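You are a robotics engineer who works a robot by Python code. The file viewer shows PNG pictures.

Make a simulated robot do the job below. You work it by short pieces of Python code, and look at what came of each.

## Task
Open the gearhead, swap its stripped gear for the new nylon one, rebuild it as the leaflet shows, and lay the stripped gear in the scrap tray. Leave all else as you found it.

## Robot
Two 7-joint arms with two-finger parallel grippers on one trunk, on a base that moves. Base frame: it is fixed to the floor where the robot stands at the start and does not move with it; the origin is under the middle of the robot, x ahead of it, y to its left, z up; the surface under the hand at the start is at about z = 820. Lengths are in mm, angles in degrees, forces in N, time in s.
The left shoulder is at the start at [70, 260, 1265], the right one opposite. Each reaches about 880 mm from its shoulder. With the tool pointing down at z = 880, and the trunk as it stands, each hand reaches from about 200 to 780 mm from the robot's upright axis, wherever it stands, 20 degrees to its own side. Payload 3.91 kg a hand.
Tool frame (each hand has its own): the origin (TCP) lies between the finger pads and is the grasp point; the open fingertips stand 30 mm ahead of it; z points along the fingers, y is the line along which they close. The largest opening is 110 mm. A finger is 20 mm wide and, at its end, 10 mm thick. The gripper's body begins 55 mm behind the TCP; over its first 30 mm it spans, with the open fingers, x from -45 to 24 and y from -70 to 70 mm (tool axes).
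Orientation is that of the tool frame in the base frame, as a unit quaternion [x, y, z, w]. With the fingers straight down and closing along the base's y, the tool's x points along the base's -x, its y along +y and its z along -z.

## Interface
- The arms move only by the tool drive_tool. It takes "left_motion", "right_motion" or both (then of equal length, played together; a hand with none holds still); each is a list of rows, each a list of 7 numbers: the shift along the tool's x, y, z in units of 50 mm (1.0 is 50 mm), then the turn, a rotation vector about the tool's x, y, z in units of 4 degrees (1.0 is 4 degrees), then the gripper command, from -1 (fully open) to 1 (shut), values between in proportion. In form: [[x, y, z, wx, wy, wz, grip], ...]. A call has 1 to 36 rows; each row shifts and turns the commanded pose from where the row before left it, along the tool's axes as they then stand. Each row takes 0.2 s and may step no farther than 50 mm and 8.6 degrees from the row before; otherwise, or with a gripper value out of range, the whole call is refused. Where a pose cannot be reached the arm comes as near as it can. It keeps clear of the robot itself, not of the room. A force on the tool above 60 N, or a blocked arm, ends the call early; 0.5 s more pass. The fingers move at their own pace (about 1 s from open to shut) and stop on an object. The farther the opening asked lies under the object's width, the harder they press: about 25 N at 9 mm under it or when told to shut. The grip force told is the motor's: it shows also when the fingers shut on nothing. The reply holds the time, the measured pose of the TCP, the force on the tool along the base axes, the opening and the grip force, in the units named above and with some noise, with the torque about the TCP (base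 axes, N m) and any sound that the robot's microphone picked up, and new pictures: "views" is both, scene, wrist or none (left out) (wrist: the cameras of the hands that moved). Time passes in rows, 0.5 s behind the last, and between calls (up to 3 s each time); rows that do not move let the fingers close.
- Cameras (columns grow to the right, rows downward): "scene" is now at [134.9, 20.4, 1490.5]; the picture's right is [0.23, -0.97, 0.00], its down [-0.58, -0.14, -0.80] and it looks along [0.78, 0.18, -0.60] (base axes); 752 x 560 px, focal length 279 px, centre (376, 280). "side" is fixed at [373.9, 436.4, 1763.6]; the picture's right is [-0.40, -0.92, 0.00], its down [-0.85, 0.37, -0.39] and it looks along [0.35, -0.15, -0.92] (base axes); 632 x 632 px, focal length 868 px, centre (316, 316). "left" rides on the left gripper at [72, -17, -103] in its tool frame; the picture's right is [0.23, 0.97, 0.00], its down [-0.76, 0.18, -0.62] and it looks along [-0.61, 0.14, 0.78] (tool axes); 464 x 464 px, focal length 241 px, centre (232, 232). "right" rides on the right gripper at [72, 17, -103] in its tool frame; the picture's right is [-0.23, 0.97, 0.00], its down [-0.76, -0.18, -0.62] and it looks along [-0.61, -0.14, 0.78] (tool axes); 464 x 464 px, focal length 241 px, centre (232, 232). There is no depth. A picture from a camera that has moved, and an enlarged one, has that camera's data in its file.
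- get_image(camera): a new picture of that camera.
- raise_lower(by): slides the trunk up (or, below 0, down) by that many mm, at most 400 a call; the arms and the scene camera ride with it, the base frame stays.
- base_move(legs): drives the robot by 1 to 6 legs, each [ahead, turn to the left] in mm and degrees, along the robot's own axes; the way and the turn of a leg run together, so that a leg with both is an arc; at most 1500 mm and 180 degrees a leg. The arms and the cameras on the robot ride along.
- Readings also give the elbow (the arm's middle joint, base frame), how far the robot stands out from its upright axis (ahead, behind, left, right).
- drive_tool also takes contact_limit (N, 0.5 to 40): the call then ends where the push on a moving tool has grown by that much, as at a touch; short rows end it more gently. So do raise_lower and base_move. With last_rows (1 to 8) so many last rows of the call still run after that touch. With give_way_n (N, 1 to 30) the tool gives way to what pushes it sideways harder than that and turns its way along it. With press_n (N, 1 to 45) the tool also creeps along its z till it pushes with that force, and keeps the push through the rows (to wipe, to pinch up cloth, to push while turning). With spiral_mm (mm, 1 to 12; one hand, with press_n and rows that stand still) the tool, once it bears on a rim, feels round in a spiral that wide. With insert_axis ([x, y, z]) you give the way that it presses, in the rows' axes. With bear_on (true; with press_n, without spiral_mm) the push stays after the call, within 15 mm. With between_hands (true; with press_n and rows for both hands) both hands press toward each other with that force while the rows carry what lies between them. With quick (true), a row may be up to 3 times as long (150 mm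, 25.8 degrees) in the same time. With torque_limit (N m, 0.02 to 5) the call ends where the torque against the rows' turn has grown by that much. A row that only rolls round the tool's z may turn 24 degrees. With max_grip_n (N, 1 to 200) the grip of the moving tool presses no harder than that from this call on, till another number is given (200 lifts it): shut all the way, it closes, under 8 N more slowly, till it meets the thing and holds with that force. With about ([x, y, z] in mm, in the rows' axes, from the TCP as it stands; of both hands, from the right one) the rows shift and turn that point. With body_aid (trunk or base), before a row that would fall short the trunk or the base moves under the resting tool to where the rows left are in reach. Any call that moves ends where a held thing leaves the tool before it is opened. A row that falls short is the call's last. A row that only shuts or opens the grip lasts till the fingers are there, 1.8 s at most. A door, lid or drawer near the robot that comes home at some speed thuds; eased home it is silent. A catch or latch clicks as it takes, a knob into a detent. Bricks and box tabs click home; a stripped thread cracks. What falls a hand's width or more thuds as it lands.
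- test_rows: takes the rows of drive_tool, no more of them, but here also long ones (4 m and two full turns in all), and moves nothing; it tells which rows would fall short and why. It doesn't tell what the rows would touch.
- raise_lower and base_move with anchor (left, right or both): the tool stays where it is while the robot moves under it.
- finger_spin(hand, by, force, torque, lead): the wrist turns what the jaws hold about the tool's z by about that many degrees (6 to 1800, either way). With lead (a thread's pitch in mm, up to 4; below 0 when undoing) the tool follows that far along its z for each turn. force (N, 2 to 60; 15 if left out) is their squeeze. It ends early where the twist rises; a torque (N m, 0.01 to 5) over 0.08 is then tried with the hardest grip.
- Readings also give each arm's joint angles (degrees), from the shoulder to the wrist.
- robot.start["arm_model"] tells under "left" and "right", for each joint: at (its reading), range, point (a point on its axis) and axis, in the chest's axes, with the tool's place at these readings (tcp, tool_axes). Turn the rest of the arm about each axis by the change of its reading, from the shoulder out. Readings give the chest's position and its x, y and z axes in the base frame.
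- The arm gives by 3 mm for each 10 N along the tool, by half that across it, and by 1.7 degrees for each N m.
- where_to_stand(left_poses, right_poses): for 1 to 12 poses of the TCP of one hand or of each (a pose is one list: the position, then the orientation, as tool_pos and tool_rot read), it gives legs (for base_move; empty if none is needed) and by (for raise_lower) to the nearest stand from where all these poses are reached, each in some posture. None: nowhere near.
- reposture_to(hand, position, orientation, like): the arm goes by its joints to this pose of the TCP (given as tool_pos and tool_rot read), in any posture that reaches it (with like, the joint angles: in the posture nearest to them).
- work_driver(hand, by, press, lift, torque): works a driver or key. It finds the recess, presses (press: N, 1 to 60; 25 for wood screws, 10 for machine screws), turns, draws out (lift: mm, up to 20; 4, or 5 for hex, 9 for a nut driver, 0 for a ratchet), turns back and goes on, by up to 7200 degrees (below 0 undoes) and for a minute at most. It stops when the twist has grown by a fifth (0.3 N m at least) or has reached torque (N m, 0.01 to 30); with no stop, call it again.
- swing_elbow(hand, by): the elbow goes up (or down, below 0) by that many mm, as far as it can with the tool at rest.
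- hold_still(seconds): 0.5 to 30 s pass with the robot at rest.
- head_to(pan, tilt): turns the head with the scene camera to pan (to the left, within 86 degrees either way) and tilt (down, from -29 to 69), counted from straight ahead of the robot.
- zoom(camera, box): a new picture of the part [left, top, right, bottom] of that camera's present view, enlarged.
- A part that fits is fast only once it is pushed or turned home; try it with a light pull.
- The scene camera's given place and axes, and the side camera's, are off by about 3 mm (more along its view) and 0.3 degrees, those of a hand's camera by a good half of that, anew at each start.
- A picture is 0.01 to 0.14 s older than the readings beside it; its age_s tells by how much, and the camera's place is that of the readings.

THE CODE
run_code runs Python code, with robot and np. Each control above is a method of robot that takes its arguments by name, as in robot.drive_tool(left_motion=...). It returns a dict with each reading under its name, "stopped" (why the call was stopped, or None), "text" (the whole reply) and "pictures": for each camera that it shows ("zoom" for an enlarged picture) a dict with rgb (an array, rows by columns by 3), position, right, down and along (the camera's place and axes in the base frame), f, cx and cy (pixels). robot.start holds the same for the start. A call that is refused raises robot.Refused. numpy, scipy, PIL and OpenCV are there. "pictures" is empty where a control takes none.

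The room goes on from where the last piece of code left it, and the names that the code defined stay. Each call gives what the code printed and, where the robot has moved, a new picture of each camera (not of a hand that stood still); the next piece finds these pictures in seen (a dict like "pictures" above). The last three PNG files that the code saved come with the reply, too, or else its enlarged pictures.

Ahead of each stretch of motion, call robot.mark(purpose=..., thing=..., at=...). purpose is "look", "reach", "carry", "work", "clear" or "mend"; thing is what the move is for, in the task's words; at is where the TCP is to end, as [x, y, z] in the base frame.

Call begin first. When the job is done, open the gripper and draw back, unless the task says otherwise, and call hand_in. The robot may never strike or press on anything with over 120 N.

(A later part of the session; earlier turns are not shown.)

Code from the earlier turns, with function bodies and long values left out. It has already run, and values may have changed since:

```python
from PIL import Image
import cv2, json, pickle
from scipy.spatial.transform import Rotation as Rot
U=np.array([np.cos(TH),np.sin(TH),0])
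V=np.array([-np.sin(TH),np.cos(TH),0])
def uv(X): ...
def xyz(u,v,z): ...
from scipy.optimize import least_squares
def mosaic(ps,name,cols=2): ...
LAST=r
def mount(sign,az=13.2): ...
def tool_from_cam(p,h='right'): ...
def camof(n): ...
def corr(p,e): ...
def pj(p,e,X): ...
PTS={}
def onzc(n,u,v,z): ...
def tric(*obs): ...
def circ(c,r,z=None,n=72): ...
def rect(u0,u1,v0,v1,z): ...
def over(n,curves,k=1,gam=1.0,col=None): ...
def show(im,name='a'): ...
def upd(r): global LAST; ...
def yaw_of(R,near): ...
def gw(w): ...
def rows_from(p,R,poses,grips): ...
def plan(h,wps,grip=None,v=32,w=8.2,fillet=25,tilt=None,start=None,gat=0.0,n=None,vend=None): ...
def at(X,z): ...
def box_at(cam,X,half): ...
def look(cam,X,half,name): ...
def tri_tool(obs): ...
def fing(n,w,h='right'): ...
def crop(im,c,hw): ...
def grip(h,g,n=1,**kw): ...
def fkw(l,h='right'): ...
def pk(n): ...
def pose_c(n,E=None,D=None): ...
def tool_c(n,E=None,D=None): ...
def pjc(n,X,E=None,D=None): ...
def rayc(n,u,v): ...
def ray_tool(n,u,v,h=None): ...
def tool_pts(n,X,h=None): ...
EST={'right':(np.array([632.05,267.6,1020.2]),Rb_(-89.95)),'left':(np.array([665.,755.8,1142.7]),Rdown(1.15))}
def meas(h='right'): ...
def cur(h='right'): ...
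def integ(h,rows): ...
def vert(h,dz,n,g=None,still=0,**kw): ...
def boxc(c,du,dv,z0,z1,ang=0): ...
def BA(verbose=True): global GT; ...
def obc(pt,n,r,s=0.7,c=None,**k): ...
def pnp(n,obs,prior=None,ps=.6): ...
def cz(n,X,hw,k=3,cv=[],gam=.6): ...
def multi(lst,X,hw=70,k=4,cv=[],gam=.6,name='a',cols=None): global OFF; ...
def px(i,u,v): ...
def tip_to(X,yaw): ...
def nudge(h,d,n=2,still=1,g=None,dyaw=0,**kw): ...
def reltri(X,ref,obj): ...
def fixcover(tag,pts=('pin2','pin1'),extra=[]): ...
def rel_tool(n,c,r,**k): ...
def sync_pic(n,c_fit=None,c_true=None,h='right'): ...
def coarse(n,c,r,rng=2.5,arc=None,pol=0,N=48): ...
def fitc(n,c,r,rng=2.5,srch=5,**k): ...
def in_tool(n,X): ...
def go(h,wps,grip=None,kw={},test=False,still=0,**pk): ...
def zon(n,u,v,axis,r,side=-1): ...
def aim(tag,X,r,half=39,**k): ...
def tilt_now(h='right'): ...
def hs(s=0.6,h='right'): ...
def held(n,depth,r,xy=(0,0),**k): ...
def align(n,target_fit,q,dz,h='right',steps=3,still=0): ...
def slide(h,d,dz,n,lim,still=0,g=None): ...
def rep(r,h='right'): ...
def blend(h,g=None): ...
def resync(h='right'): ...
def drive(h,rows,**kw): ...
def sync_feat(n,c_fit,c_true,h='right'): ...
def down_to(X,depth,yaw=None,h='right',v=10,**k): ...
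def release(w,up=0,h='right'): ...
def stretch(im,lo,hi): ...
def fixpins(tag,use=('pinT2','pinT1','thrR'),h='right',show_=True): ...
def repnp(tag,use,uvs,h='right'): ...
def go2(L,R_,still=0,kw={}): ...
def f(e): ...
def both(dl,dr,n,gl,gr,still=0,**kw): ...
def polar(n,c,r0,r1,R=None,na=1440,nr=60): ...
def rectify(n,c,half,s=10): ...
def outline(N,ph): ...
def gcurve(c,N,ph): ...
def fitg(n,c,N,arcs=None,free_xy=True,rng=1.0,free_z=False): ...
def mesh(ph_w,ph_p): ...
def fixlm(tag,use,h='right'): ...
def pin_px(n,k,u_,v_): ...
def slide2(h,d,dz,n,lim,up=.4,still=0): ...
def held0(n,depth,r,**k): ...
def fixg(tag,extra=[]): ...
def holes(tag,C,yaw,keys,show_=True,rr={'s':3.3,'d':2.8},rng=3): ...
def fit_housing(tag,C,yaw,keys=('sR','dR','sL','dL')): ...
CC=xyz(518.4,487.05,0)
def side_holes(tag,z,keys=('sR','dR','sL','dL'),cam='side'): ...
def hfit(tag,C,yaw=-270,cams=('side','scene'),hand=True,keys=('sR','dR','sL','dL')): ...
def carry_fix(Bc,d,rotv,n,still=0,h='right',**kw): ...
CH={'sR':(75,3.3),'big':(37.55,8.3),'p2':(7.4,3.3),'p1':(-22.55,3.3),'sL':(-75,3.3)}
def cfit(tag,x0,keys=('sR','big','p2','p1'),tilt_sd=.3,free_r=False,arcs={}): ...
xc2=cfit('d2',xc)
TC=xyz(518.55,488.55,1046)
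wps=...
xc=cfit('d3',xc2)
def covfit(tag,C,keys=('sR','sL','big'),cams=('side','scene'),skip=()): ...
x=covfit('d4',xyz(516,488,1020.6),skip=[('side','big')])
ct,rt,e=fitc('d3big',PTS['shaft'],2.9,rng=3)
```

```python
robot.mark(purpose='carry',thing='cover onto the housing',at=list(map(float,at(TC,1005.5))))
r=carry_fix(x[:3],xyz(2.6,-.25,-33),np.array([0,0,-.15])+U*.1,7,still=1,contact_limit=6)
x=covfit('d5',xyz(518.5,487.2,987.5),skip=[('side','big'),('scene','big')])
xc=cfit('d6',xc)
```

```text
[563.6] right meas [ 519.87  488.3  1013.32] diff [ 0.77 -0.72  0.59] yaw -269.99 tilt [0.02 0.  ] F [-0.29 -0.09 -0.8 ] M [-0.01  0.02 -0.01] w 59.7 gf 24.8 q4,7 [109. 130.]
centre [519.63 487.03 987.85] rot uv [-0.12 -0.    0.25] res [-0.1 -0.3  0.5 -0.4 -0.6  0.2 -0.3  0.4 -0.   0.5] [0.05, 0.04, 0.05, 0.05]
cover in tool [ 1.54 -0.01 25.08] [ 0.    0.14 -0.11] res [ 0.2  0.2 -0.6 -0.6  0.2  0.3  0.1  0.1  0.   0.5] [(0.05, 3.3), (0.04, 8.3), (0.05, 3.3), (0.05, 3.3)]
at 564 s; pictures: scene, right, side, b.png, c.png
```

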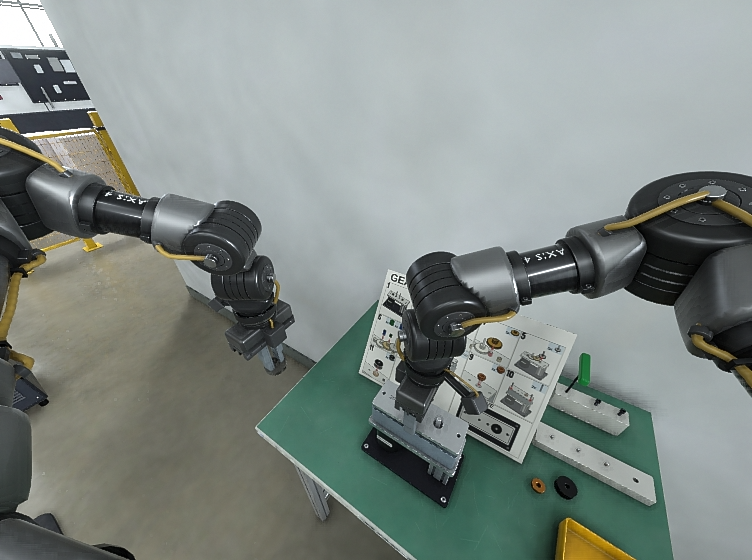

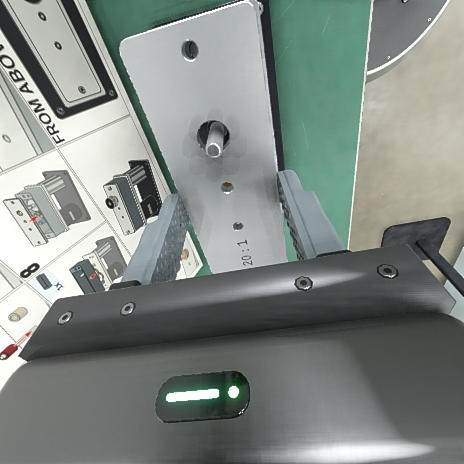

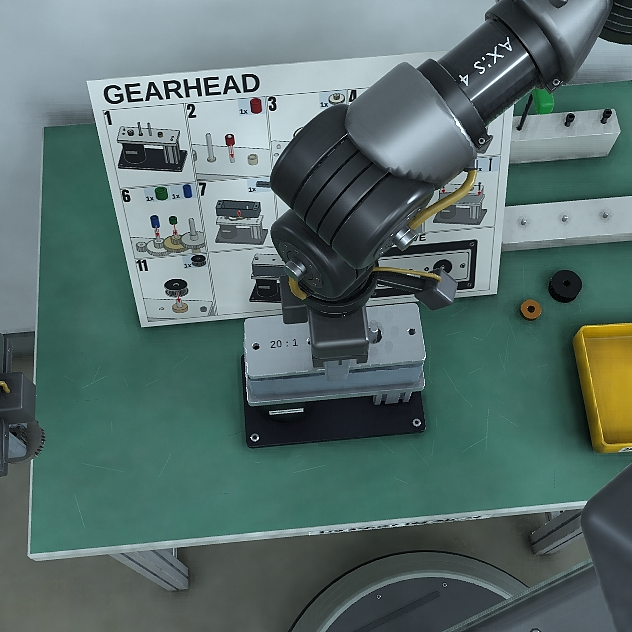

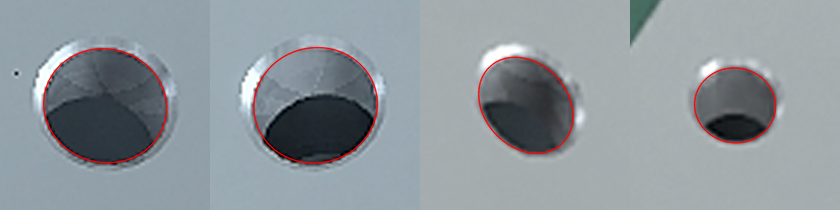

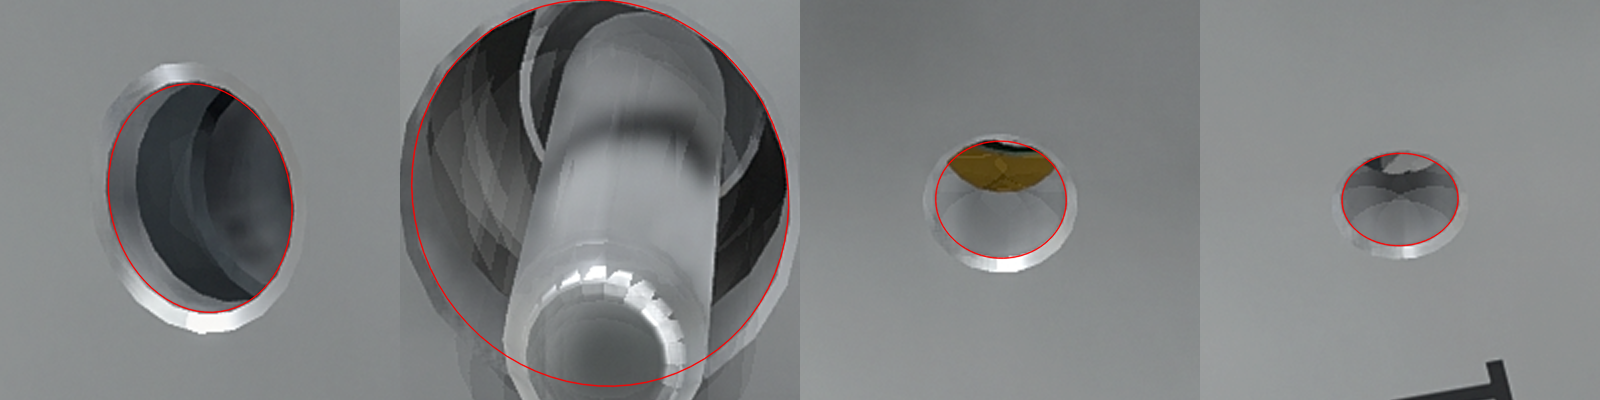

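```python
look('right',PTS['shaft'],39,'d7');ct,rt,e=fitc('d7',PTS['shaft'],2.9,rng=3)
hb=uv(tool_pts('d7',xc[:3]+Rot.from_rotvec(xc[3:]).apply([37.55,0,0]))[0]-(ct-PTS['shaft']));print(uv(ct-PTS['shaft']),rt,e,'big hole (hand)',hb)
du=518.6-(.5*uv(x[:3])[0]+.5*hb[0]);print(du)
p,R=EST['right'];Rr=Rot.from_euler('z',-.25,degrees=True);dd=xyz(du,.1,0)
poses=[(p+dd+[0,0,-.5],Rr*R),(p+dd+[0,0,-1.2],Rr*R)]+[(p+dd+[0,0,-1.2-9.3*(i+1)/6],Rr*R) for i in range(6)]
r=drive('right',rows_from(p,R,poses,[1.]*8),contact_limit=6);rep(r)
x=covfit('d8',xyz(518.5,487.2,uv(meas()[0])[2]-25.1),skip=[('side','big'),('scene','big')])
```

```text
[ 1.64 -0.03  0.  ] 2.9747111867298144 0.05603284943362663 big hole (hand) [519.17 448.62 988.63]
-0.8011564488505201
[565.9] right meas [ 518.81  489.23 1005.76] diff [0. 0. 0.] yaw -270.45 tilt [ 0.02 -0.27] F [ 0.19 -0.25 -2.5 ] M [-0.03  0.01 -0.02] w 59.7 gf 24.8 q4,7 [109. 131.]
   >> stopped in row 8 (right hand): the force on the tool changed by as much as was asked; the  []
centre [518.35 487.39 980.98] rot uv [ 0.11  0.   -0.21] res [-0.2 -0.2  0.4 -0.2 -0.5  0.1 -0.1  0.3  0.   0.5] [0.04, 0.04, 0.02, 0.0]
at 566 s; pictures: scene, right, side, b.png
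```

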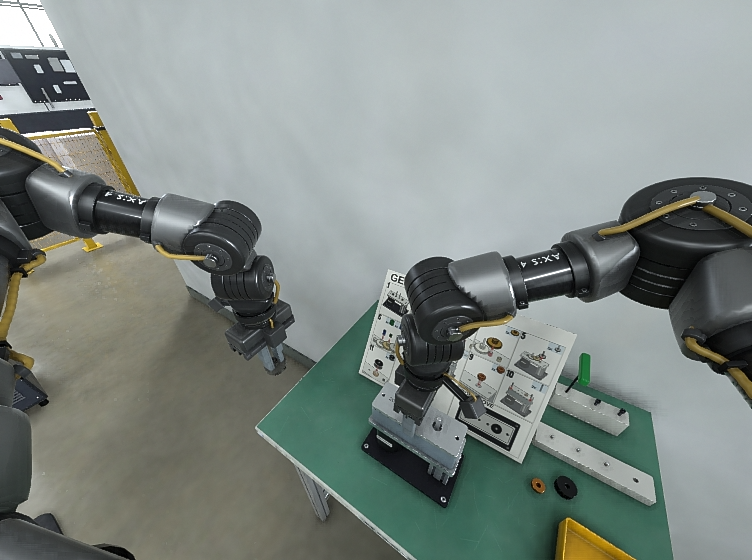

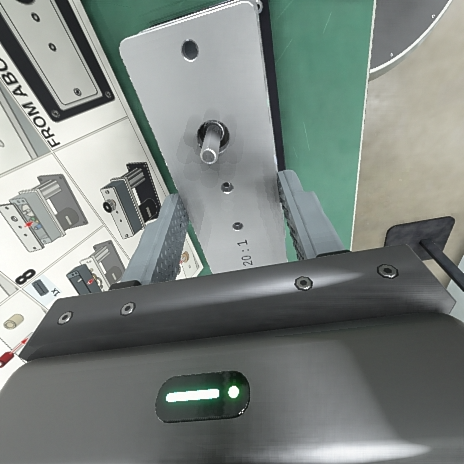

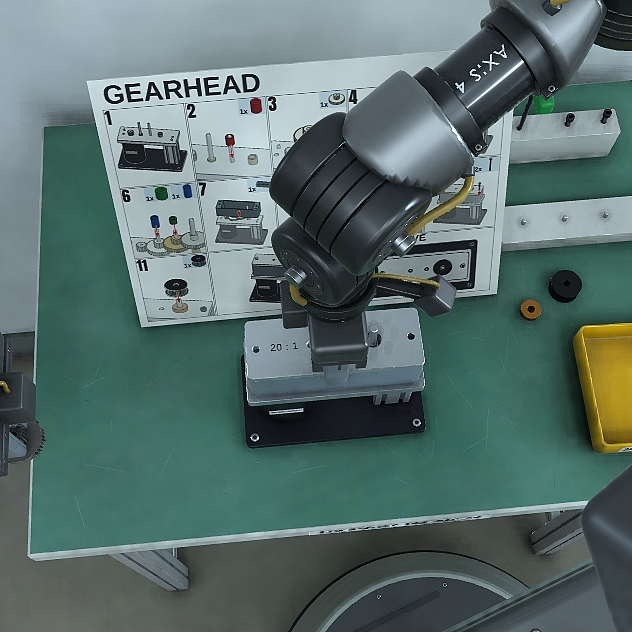

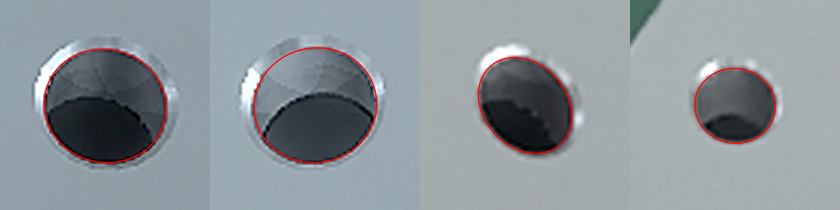

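```python
robot.mark(purpose='clear',thing='cover',at=list(map(float,at(CC,1052))))
release(72)
BP=xyz(595.3,246.9,857.6)
robot.mark(purpose='reach',thing='bushing',at=list(map(float,BP)))
p=EST['right'][0];off=xyz(1.5,1.5,0)
wps=[(at(p,1058),-270),(xyz(530,400,1056),-270),(xyz(588,262,970),-270),(at(BP+off,915),-270),(at(BP+off,876),-270)]
r=go('right',wps,grip=gw(36),gat=.35,fillet=[16,30,40,20],still=3)
look('side',at(CC,975),110,'d9');show(over('d9',[],2,.9),'a')
c,r_,e=aim('e1',at(BP,834.5),4.3,rng=4,pol=1);show(over('e1',[circ(c,r_),circ(c,12)],2,.9),'b')
```

```text
[566.7] right meas [ 518.47  489.5  1005.74] diff [-0.34  0.27 -0.01] yaw -270.31 tilt [ 0.11 -0.06] F [ 0.16  0.79 -0.2 ] M [-0.01 -0.03 -0.01] w 71.9 gf 0.1 q4,7 [109. 131.]
[570.3] right meas [594.74 248.5  875.69] diff [-0.41  0.02 -0.06] yaw -270.32 tilt [0.07 0.32] F [-0.16 -0.16 -0.2 ] M [0.02 0.01 0.  ] w 35.9 gf 0.1 q4,7 [121. 102.]
e1 fit-model uv [-0.4  -0.72  0.  ] r 4.32 e 0.03 in tool [ 1.97  0.08 41.08]
at 570 s; pictures: scene, right, side, a.png, b.png
```

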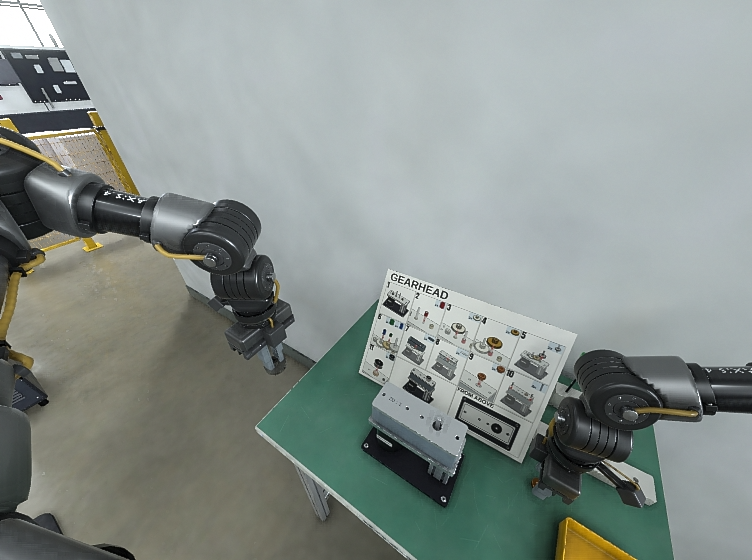

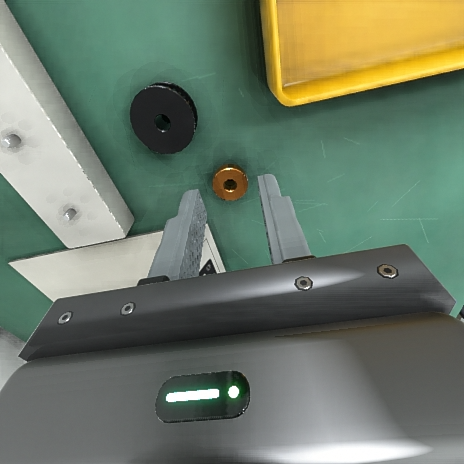

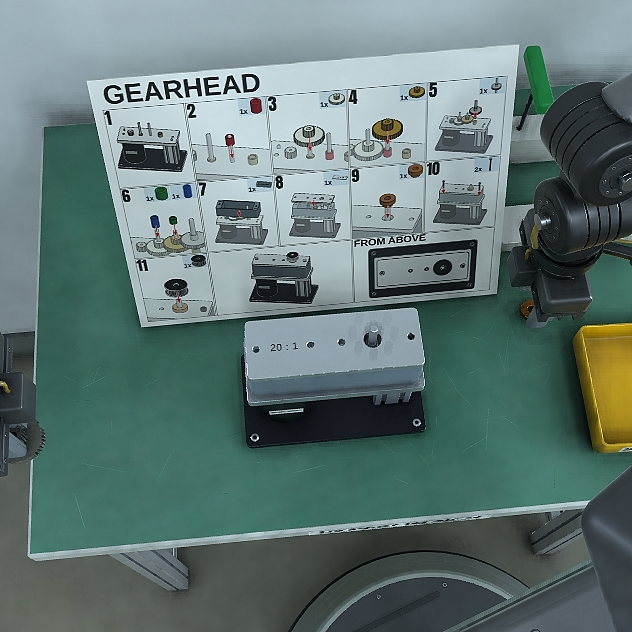

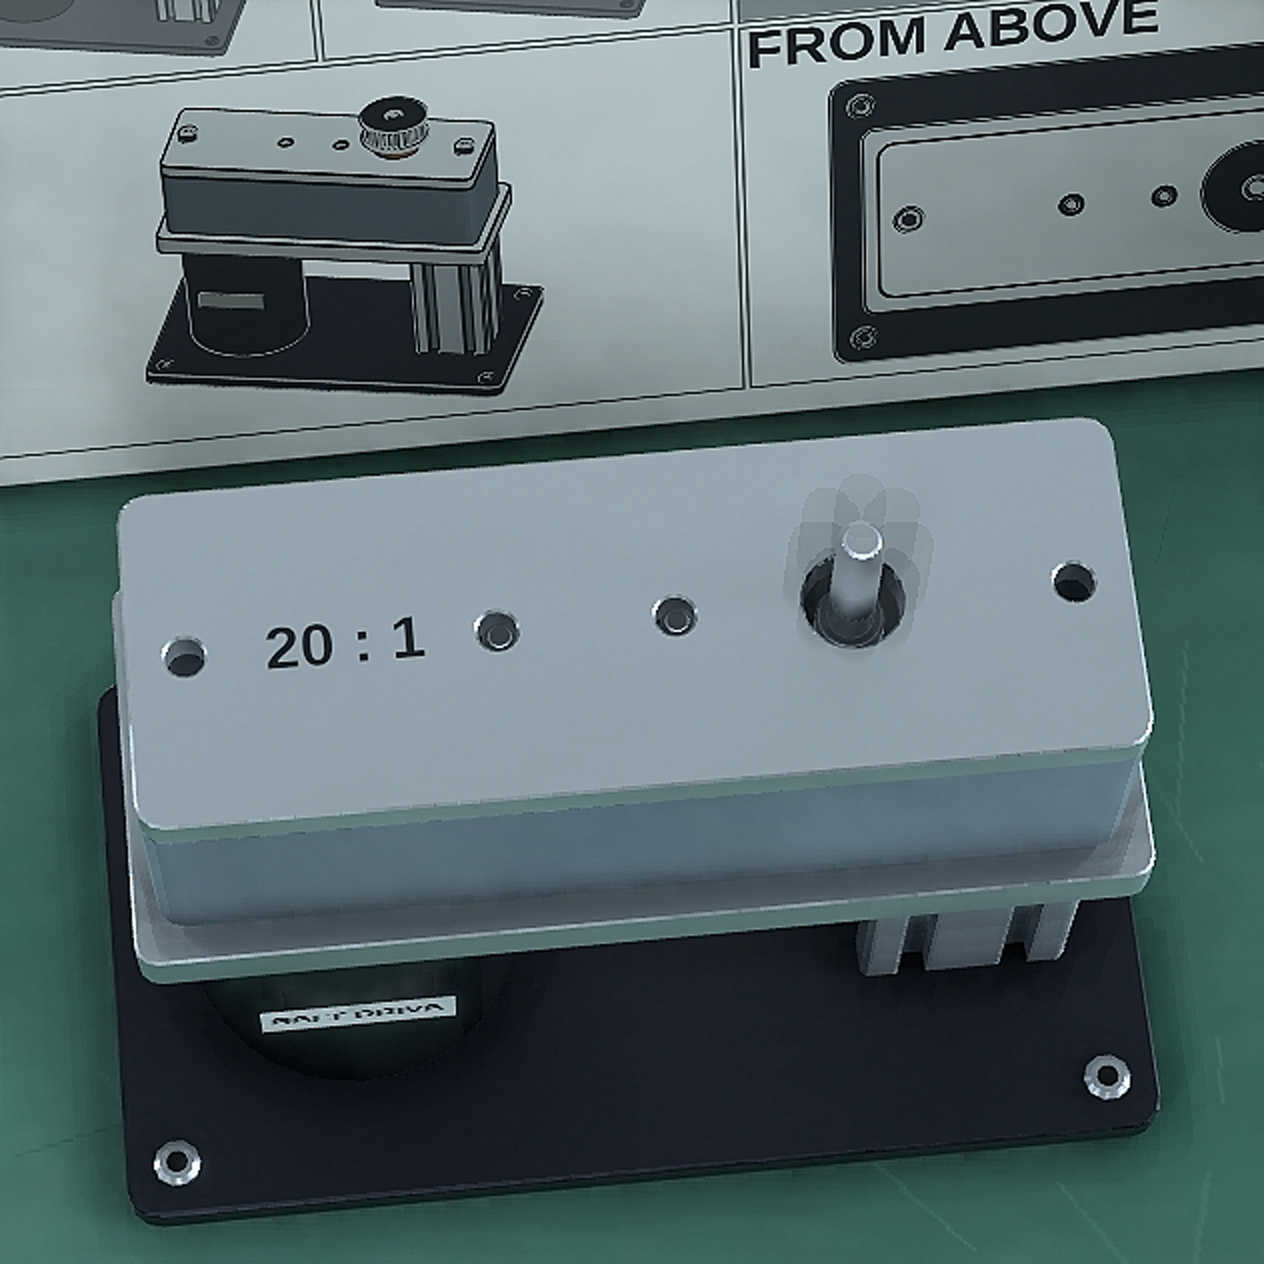

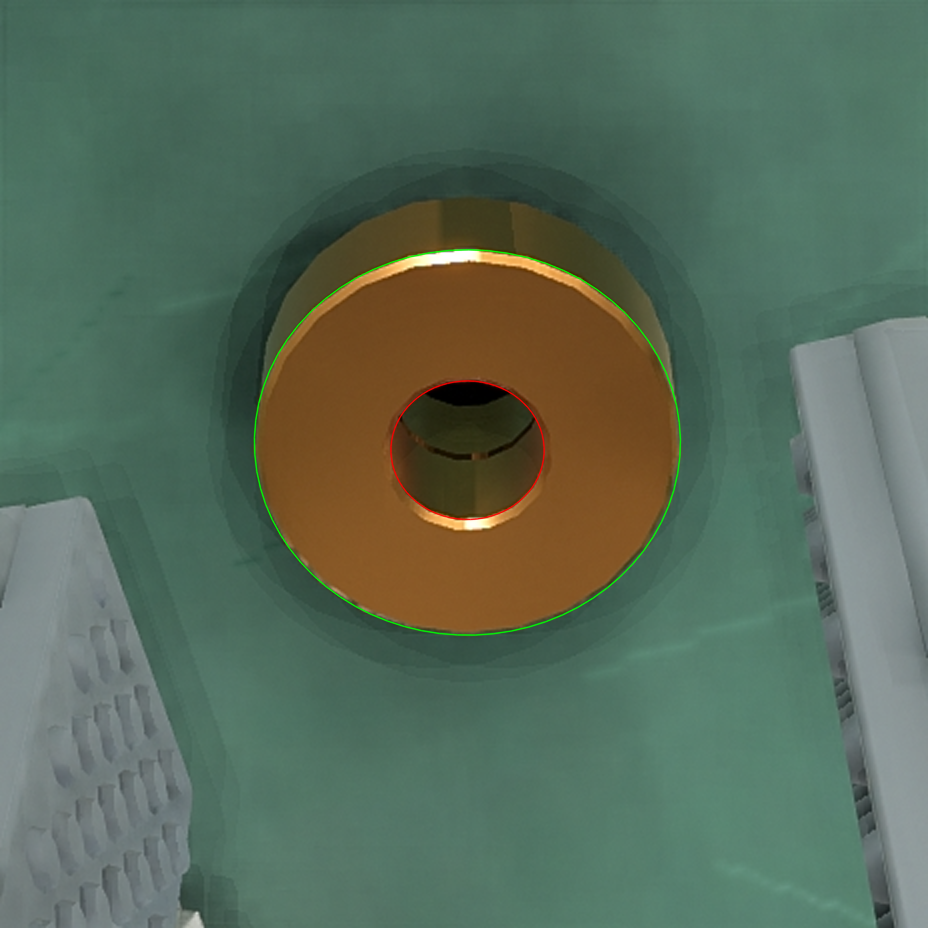

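```python
r=align('e1',c,[0,0,41.08],-16.9,steps=3)
r=grip('right',1.0)
look('right',at(BP,834),39,'e2')
q,cu=held0('e2',24.4,4.3,rng=2.5,pol=1);q2,cu2=held0('e2',24.4,12,rng=2.5,arc=[(225,315),(60,120)])
show(over('e2',[cu,cu2],2,.7),'a')
```

```text
align uv [ -0.09  -1.97 -16.9 ]
[571.3] right meas [594.47 247.07 858.39] diff [-0.59  0.56 -0.46] yaw -270.42 tilt [0.12 0.31] F [0.38 0.12 0.6 ] M [-0.02  0.02 -0.01] w 35.9 gf 0.0 q4,7 [119. 100.]
[571.8] right meas [594.69 247.03 858.28] diff [-0.37  0.52 -0.57] yaw -270.42 tilt [0.12 0.32] F [-0.42 -0.98  0.7 ] M [-0.01  0.03 -0.02] w 23.0 gf 25.4 q4,7 [119. 100.]
held at depth 24.4 [ 0.38  0.11 24.4 ] r 4.39 e 0.07
   on y=0: [-0.1   0.   25.23] scale 1.0064
held at depth 24.4 [ 0.4  0.  24.4] r 11.92 e 0.02
   on y=0: [ 0.38  0.   24.43] scale 1.0002
at 572 s; pictures: scene, right, side, a.png
```

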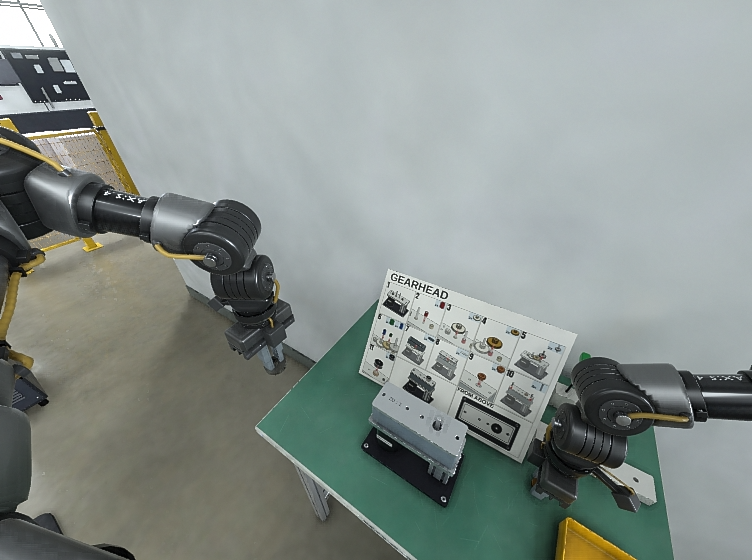

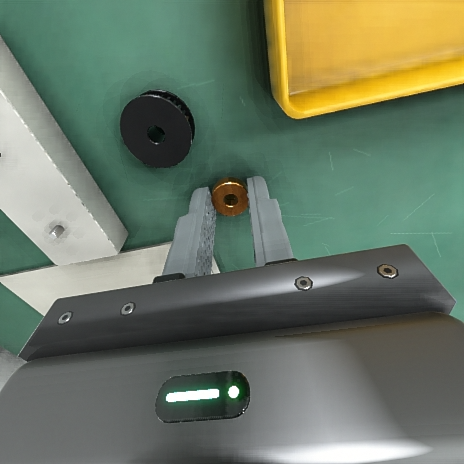

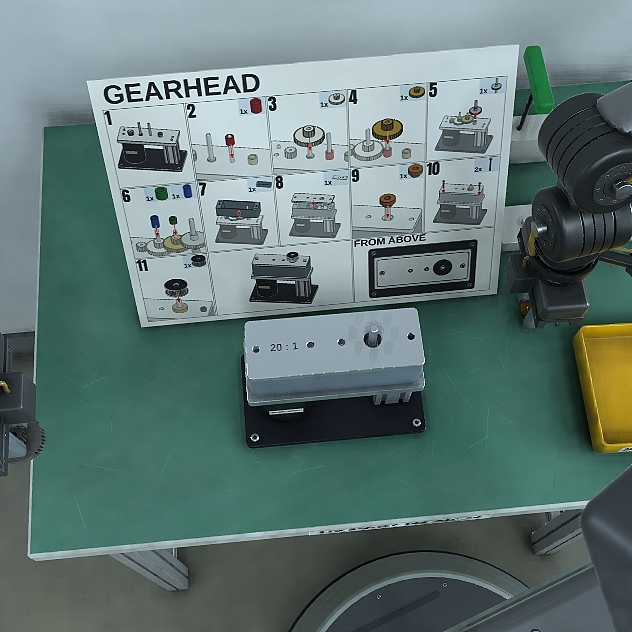

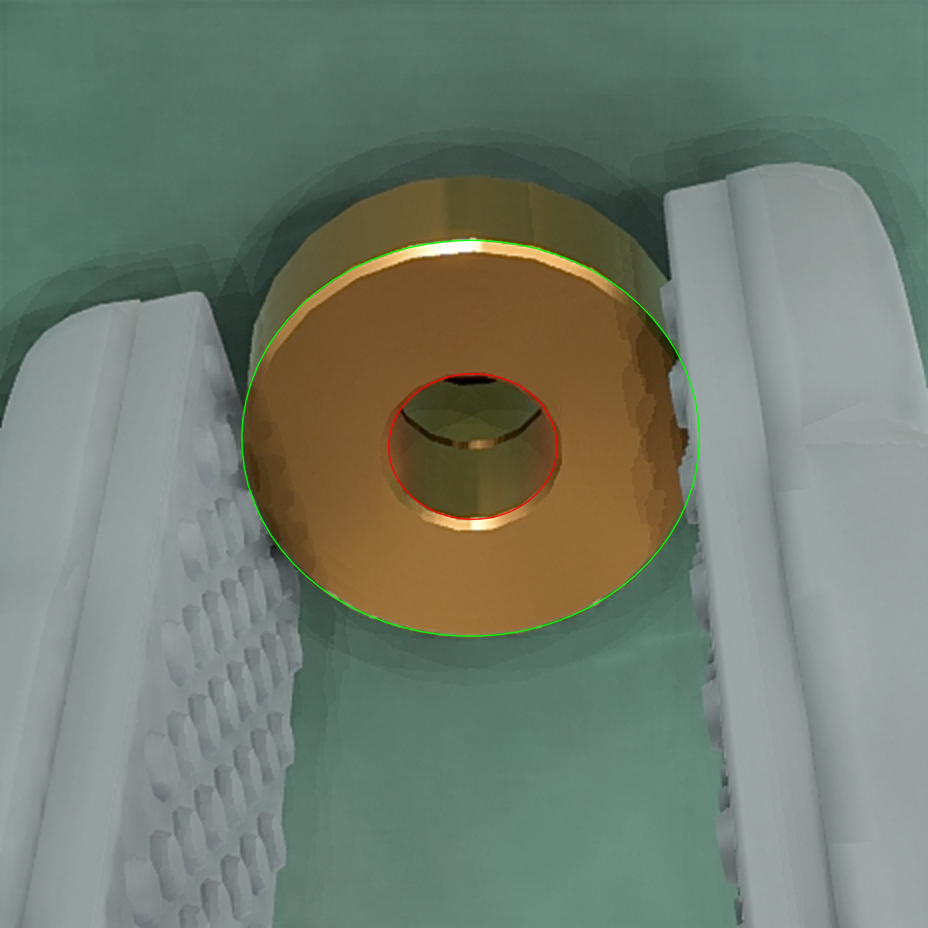

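```python
QB=np.array([0,0,38.6])
tgt=xyz(517.8,448.5,1052)
robot.mark(purpose='carry',thing='bushing',at=list(map(float,tgt)))
r=vert('right',8,3)
p=EST['right'][0]
r=go('right',[(at(p,925),-270),(xyz(565,300,1030),-270),(xyz(522,410,1064),-270),(tgt,-270)],fillet=[25,50,25],v=26,still=3)
look('right',PTS['shaft'],39,'e3');look('right',at(PTS['thrR'],980.6),39,'e4')
look('scene',PTS['shaft'],31,'e3s');look('side',PTS['shaft'],53,'e3d')
X=xyz(518.6,412.3,980.6);c,r_,e=fitc('e4',X,3.3,pol=1,rng=3.5);print(uv(c-X),r_,e)
mosaic([over('e3',[circ(PTS['shaft'],2.9),circ(tool_pts('e3',QB)[0],8)],2,.8),over('e4',[circ(c,r_)],2,.8)],'a.png')
Image.fromarray(np.hstack([np.pad(over('e3s',[circ(PTS['shaft'],2.9)],1,.8),((0,72),(0,0),(0,0))),over('e3d',[circ(PTS['shaft'],2.9)],1,.8)])).save('b.png')
```

```text
[572.8] right meas [595.68 246.37 867.97] diff [ 0.62 -0.14  1.12] yaw -270.37 tilt [0.14 0.29] F [0.16 0.47 0.2 ] M [-0.04 -0.    0.02] w 22.9 gf 24.7 q4,7 [120. 101.]
[576.4] right meas [ 519.22  446.64 1052.12] diff [ 0.28 -0.37  0.02] yaw -269.99 tilt [0.14 0.12] F [ 0.03 -0.41 -1.  ] M [ 0.01 -0.02  0.03] w 22.9 gf 25.0 q4,7 [119. 134.]
[ 0.02 -1.14  0.  ] 3.342835277112323 0.0025719642276691435
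at 576 s; pictures: scene, right, side, a.png, b.png
```

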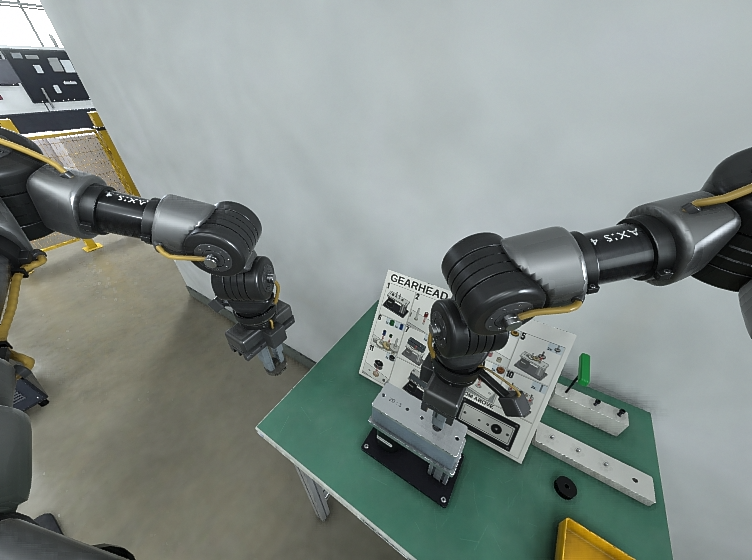

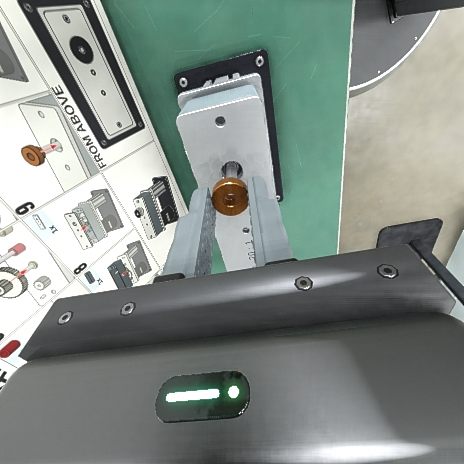

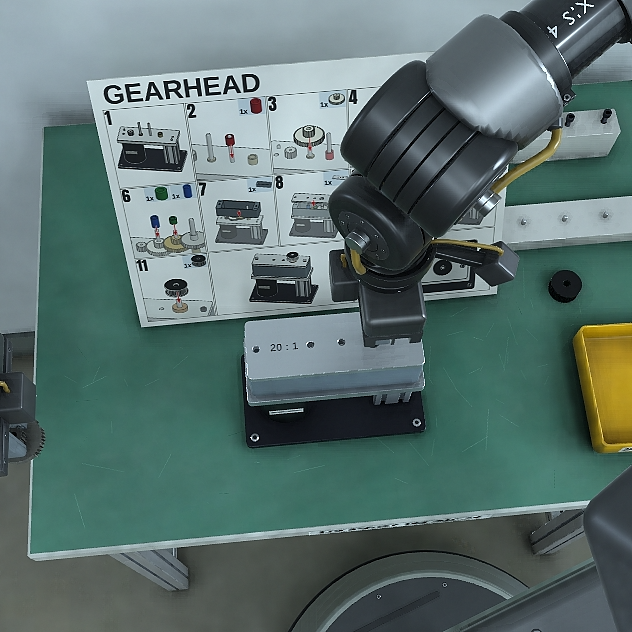

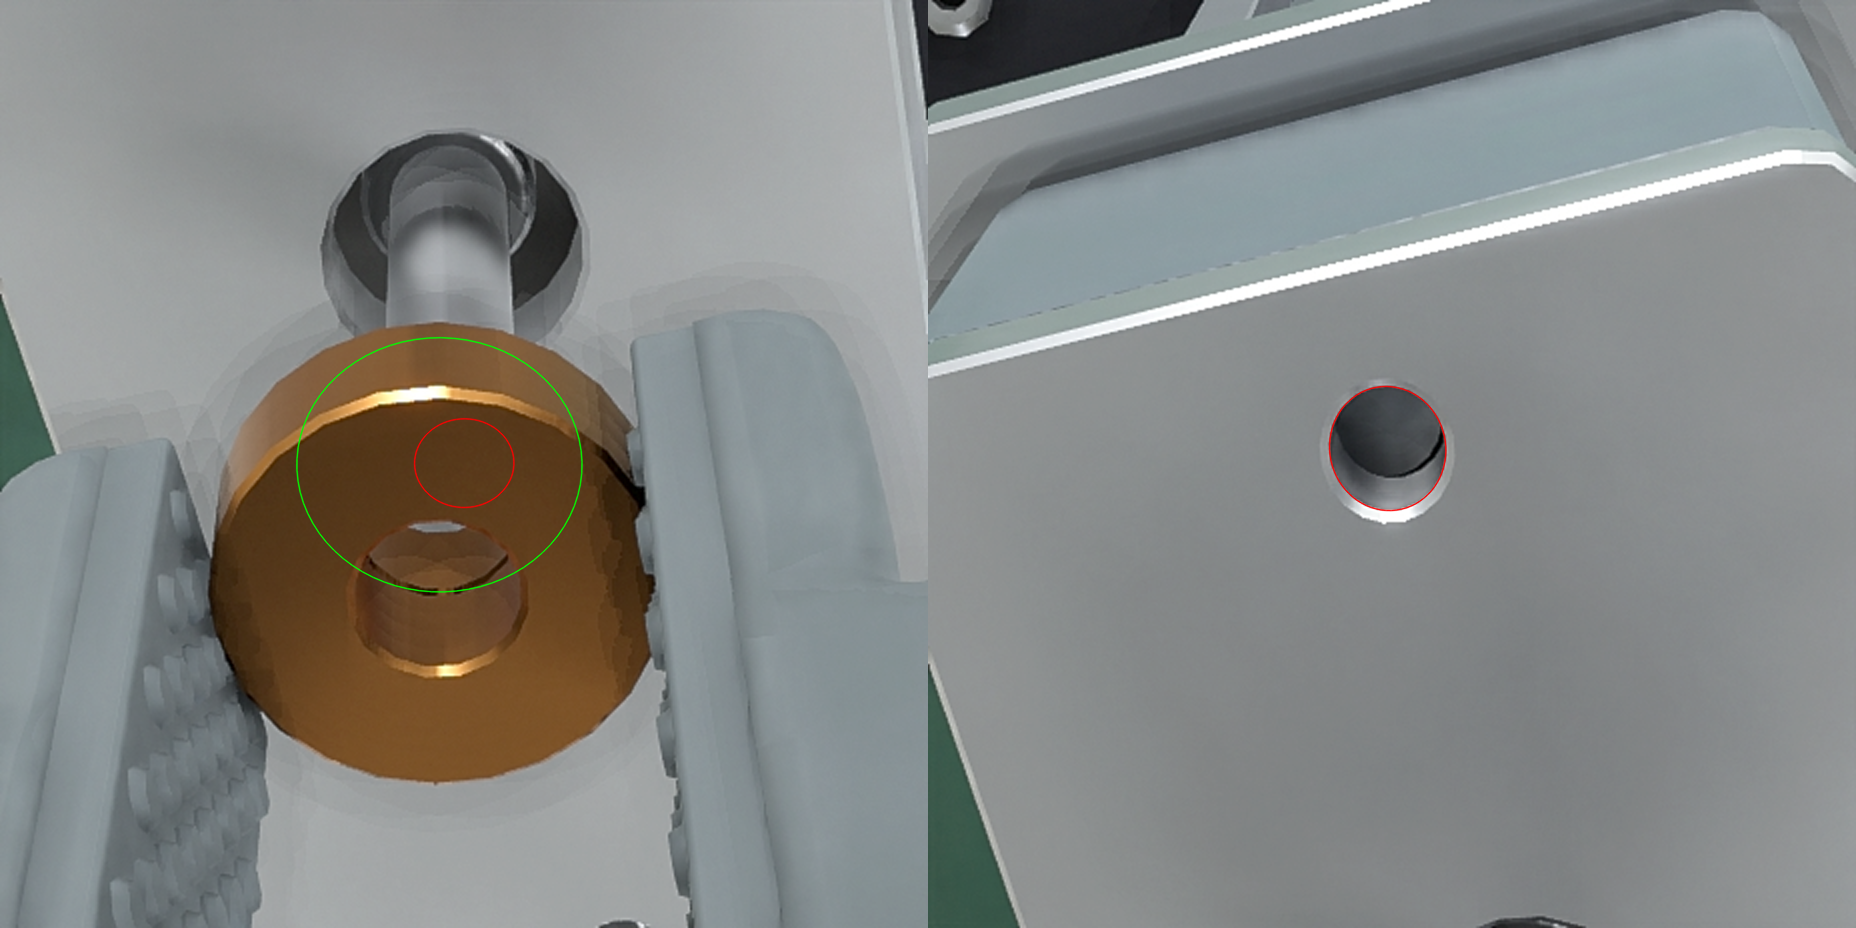

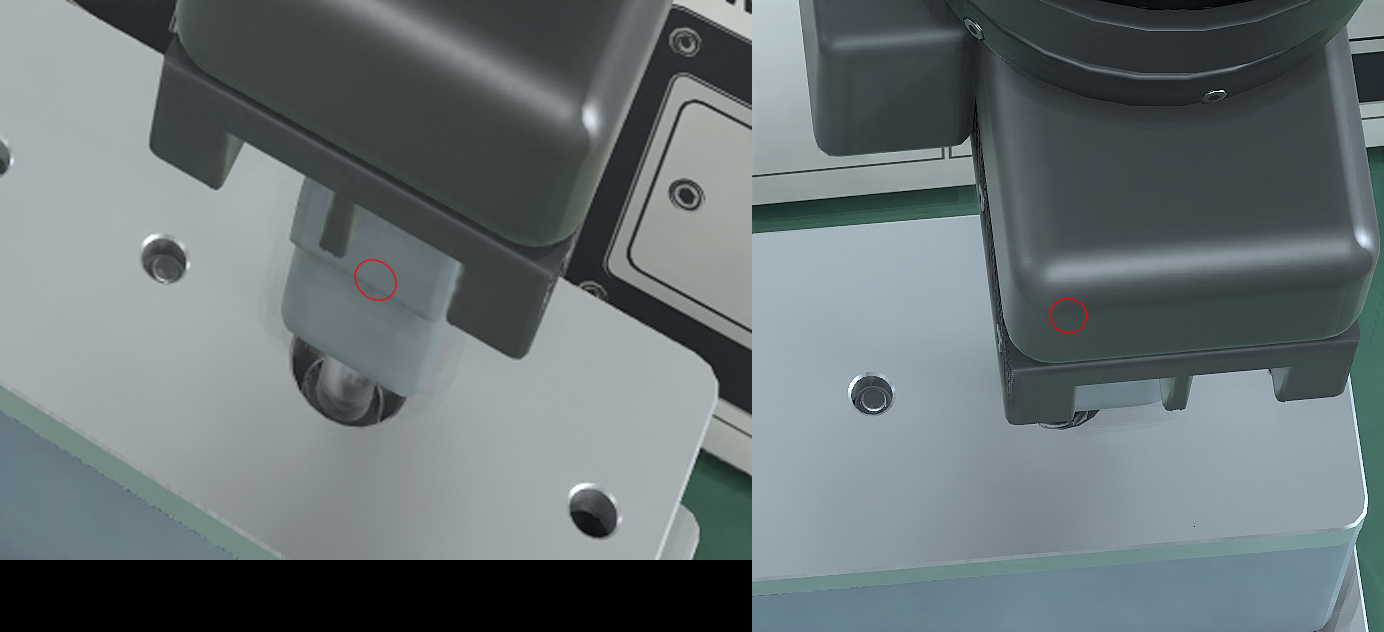

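```python
CV={}
ims=[]
for k in ('sL','p1','p2','sR'):
    X=xyz(518.5,487.2-CH[k][0],980.6);c,r_,e=fitc('d9',X,3.3,pol=1,rng=2,fix_r=True,srch=3);CV[k]=c;print(k,uv(c),e);ims.append(cz('d9',c,25,6,[circ(c,r_)],gam=.9)[0])
for k,r0 in(('pinT1',1.9),('pinT2',1.9),('shaft',2.9)):
    ims.append(cz('d9',PTS[k],25,6,[circ(PTS[k],r0)],gam=.9)[0])
mosaic(ims,'a.png',4)
```

```text
sL [518.7  562.48 980.6 ] 0.07671184369746542
p1 [518.35 509.85 980.6 ] 0.13079870142363648
p2 [518.3  479.86 980.6 ] 0.08084015626114271
sR [518.05 412.32 980.6 ] 0.08926360160513447
at 576 s; pictures: a.png
```

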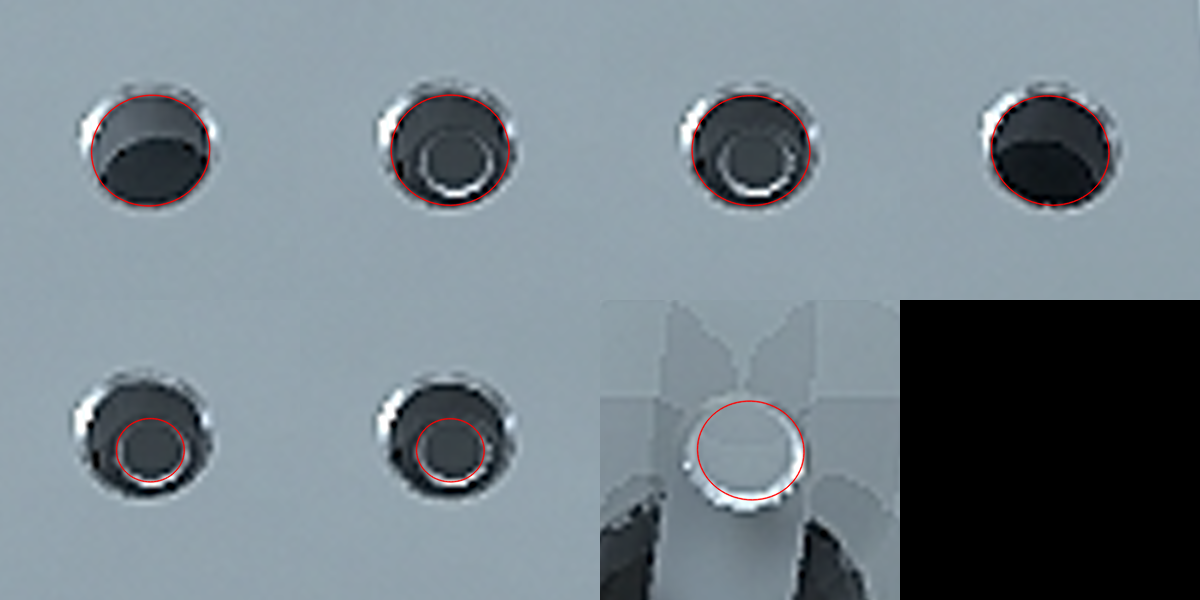

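```python
CV['big']=xyz(518.2,449.87,980.6);SH=xyz(518.55,449.72,1007.2)
def fixcov(tag,keys=('sR','big','p2'),arcs={'big':(165,375)}):
    obs=[];ims=[]
    for k in keys:
        n=tag+k;X=CV[k];look('right',X,39,n);c,r_,e=fitc(n,X,CH[k][1],pol=1,rng=3,fix_r=True,arc=arcs.get(k));print(' ',k,uv(c-X),'e %.2f'%e)
        if e<.1: obs.append((X,n,*pjc(n,c)))
        ims.append((n,X,CH[k][1]))
    t,R=pnp(obs[0][1],obs,prior=(EST['right'][0]+np.array(LAST['right_tool_pos']))/2,ps=.6)
    mosaic([cz(n,X,90,2,[circ(X,r)],gam=.8)[0] for n,X,r in ims],'c.png',len(ims))
    EST['right']=(t,EST['right'][1]);return t,R
t,R=fixcov('e5');B=t+R@QB;d=SH-B;print(uv(B),uv(d))
```

```text
sR [ 0.58 -1.17  0.  ] e 0.03
  big [ 0.64 -1.31  0.  ] e 0.04
  p2 [-3.12  0.97  0.  ] e 0.14
pnp d [-0.26  1.09  0.47  0.03  0.    0.02] res [-0.2  0.   0.4  0.1] tool uv [ 518.88  447.22 1052.25]
[ 518.78  447.29 1013.65] [-0.23  2.43 -6.45]
at 576 s; pictures: c.png
```

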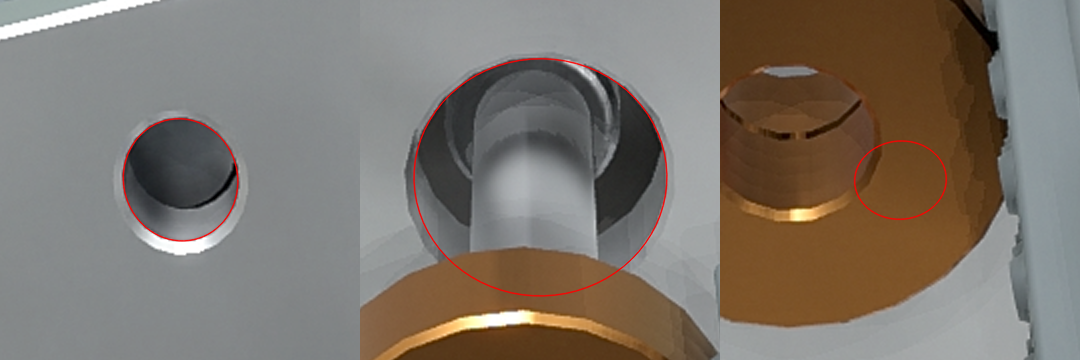

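```python
robot.mark(purpose='carry',thing='bushing over the shaft into the cover',at=list(map(float,at(SH,1012.5))))
r=nudge('right',at(d,d[2]+2),n=3,still=2)
t,R=fixcov('e6',keys=('sR','big','p1'));B=t+R@QB;d=SH-B;print(uv(B),uv(d))
look('right',PTS['shaft'],39,'e7');q,cu=held0('e7',25,4.3,rng=2.5,pol=1);q2,cu2=held0('e7',25,12,rng=2.5,arc=[(225,315),(60,120)])
show(over('e7',[cu,cu2,circ(at(SH,995),4),circ(at(SH,985),4)],2,.8),'a')
```

```text
[577.5] right meas [ 519.53  450.58 1047.69] diff [ 0.88  0.93 -0.11] yaw -269.99 tilt [0.18 0.15] F [ 0.75 -0.7  -0.4 ] M [-0.01 -0.01  0.  ] w 22.9 gf 24.9 q4,7 [118. 133.]
  sR [ 1.19 -0.72  0.  ] e 0.03
  big [ 1.27 -0.87  0.  ] e 0.03
  p1 [ 1.41 -1.11  0.  ] e 0.04
pnp d [-0.96  0.81  0.67  0.03  0.02  0.06] res [-0.3  0.3  0.1  0.   0.7 -0.2] tool uv [ 518.6   450.86 1047.68]
[ 518.44  450.95 1009.08] [ 0.11 -1.23 -1.88]
held at depth 25 [-0.14 -0.24 25.  ] r 4.23 e 0.06
   on y=0: [ 0.86  0.   23.3 ] scale 0.9869
held at depth 25 [ 0.04 -0.09 25.  ] r 11.94 e 0.03
   on y=0: [ 0.42  0.   24.36] scale 0.9951
at 578 s; pictures: scene, right, side, c.png, a.png
```

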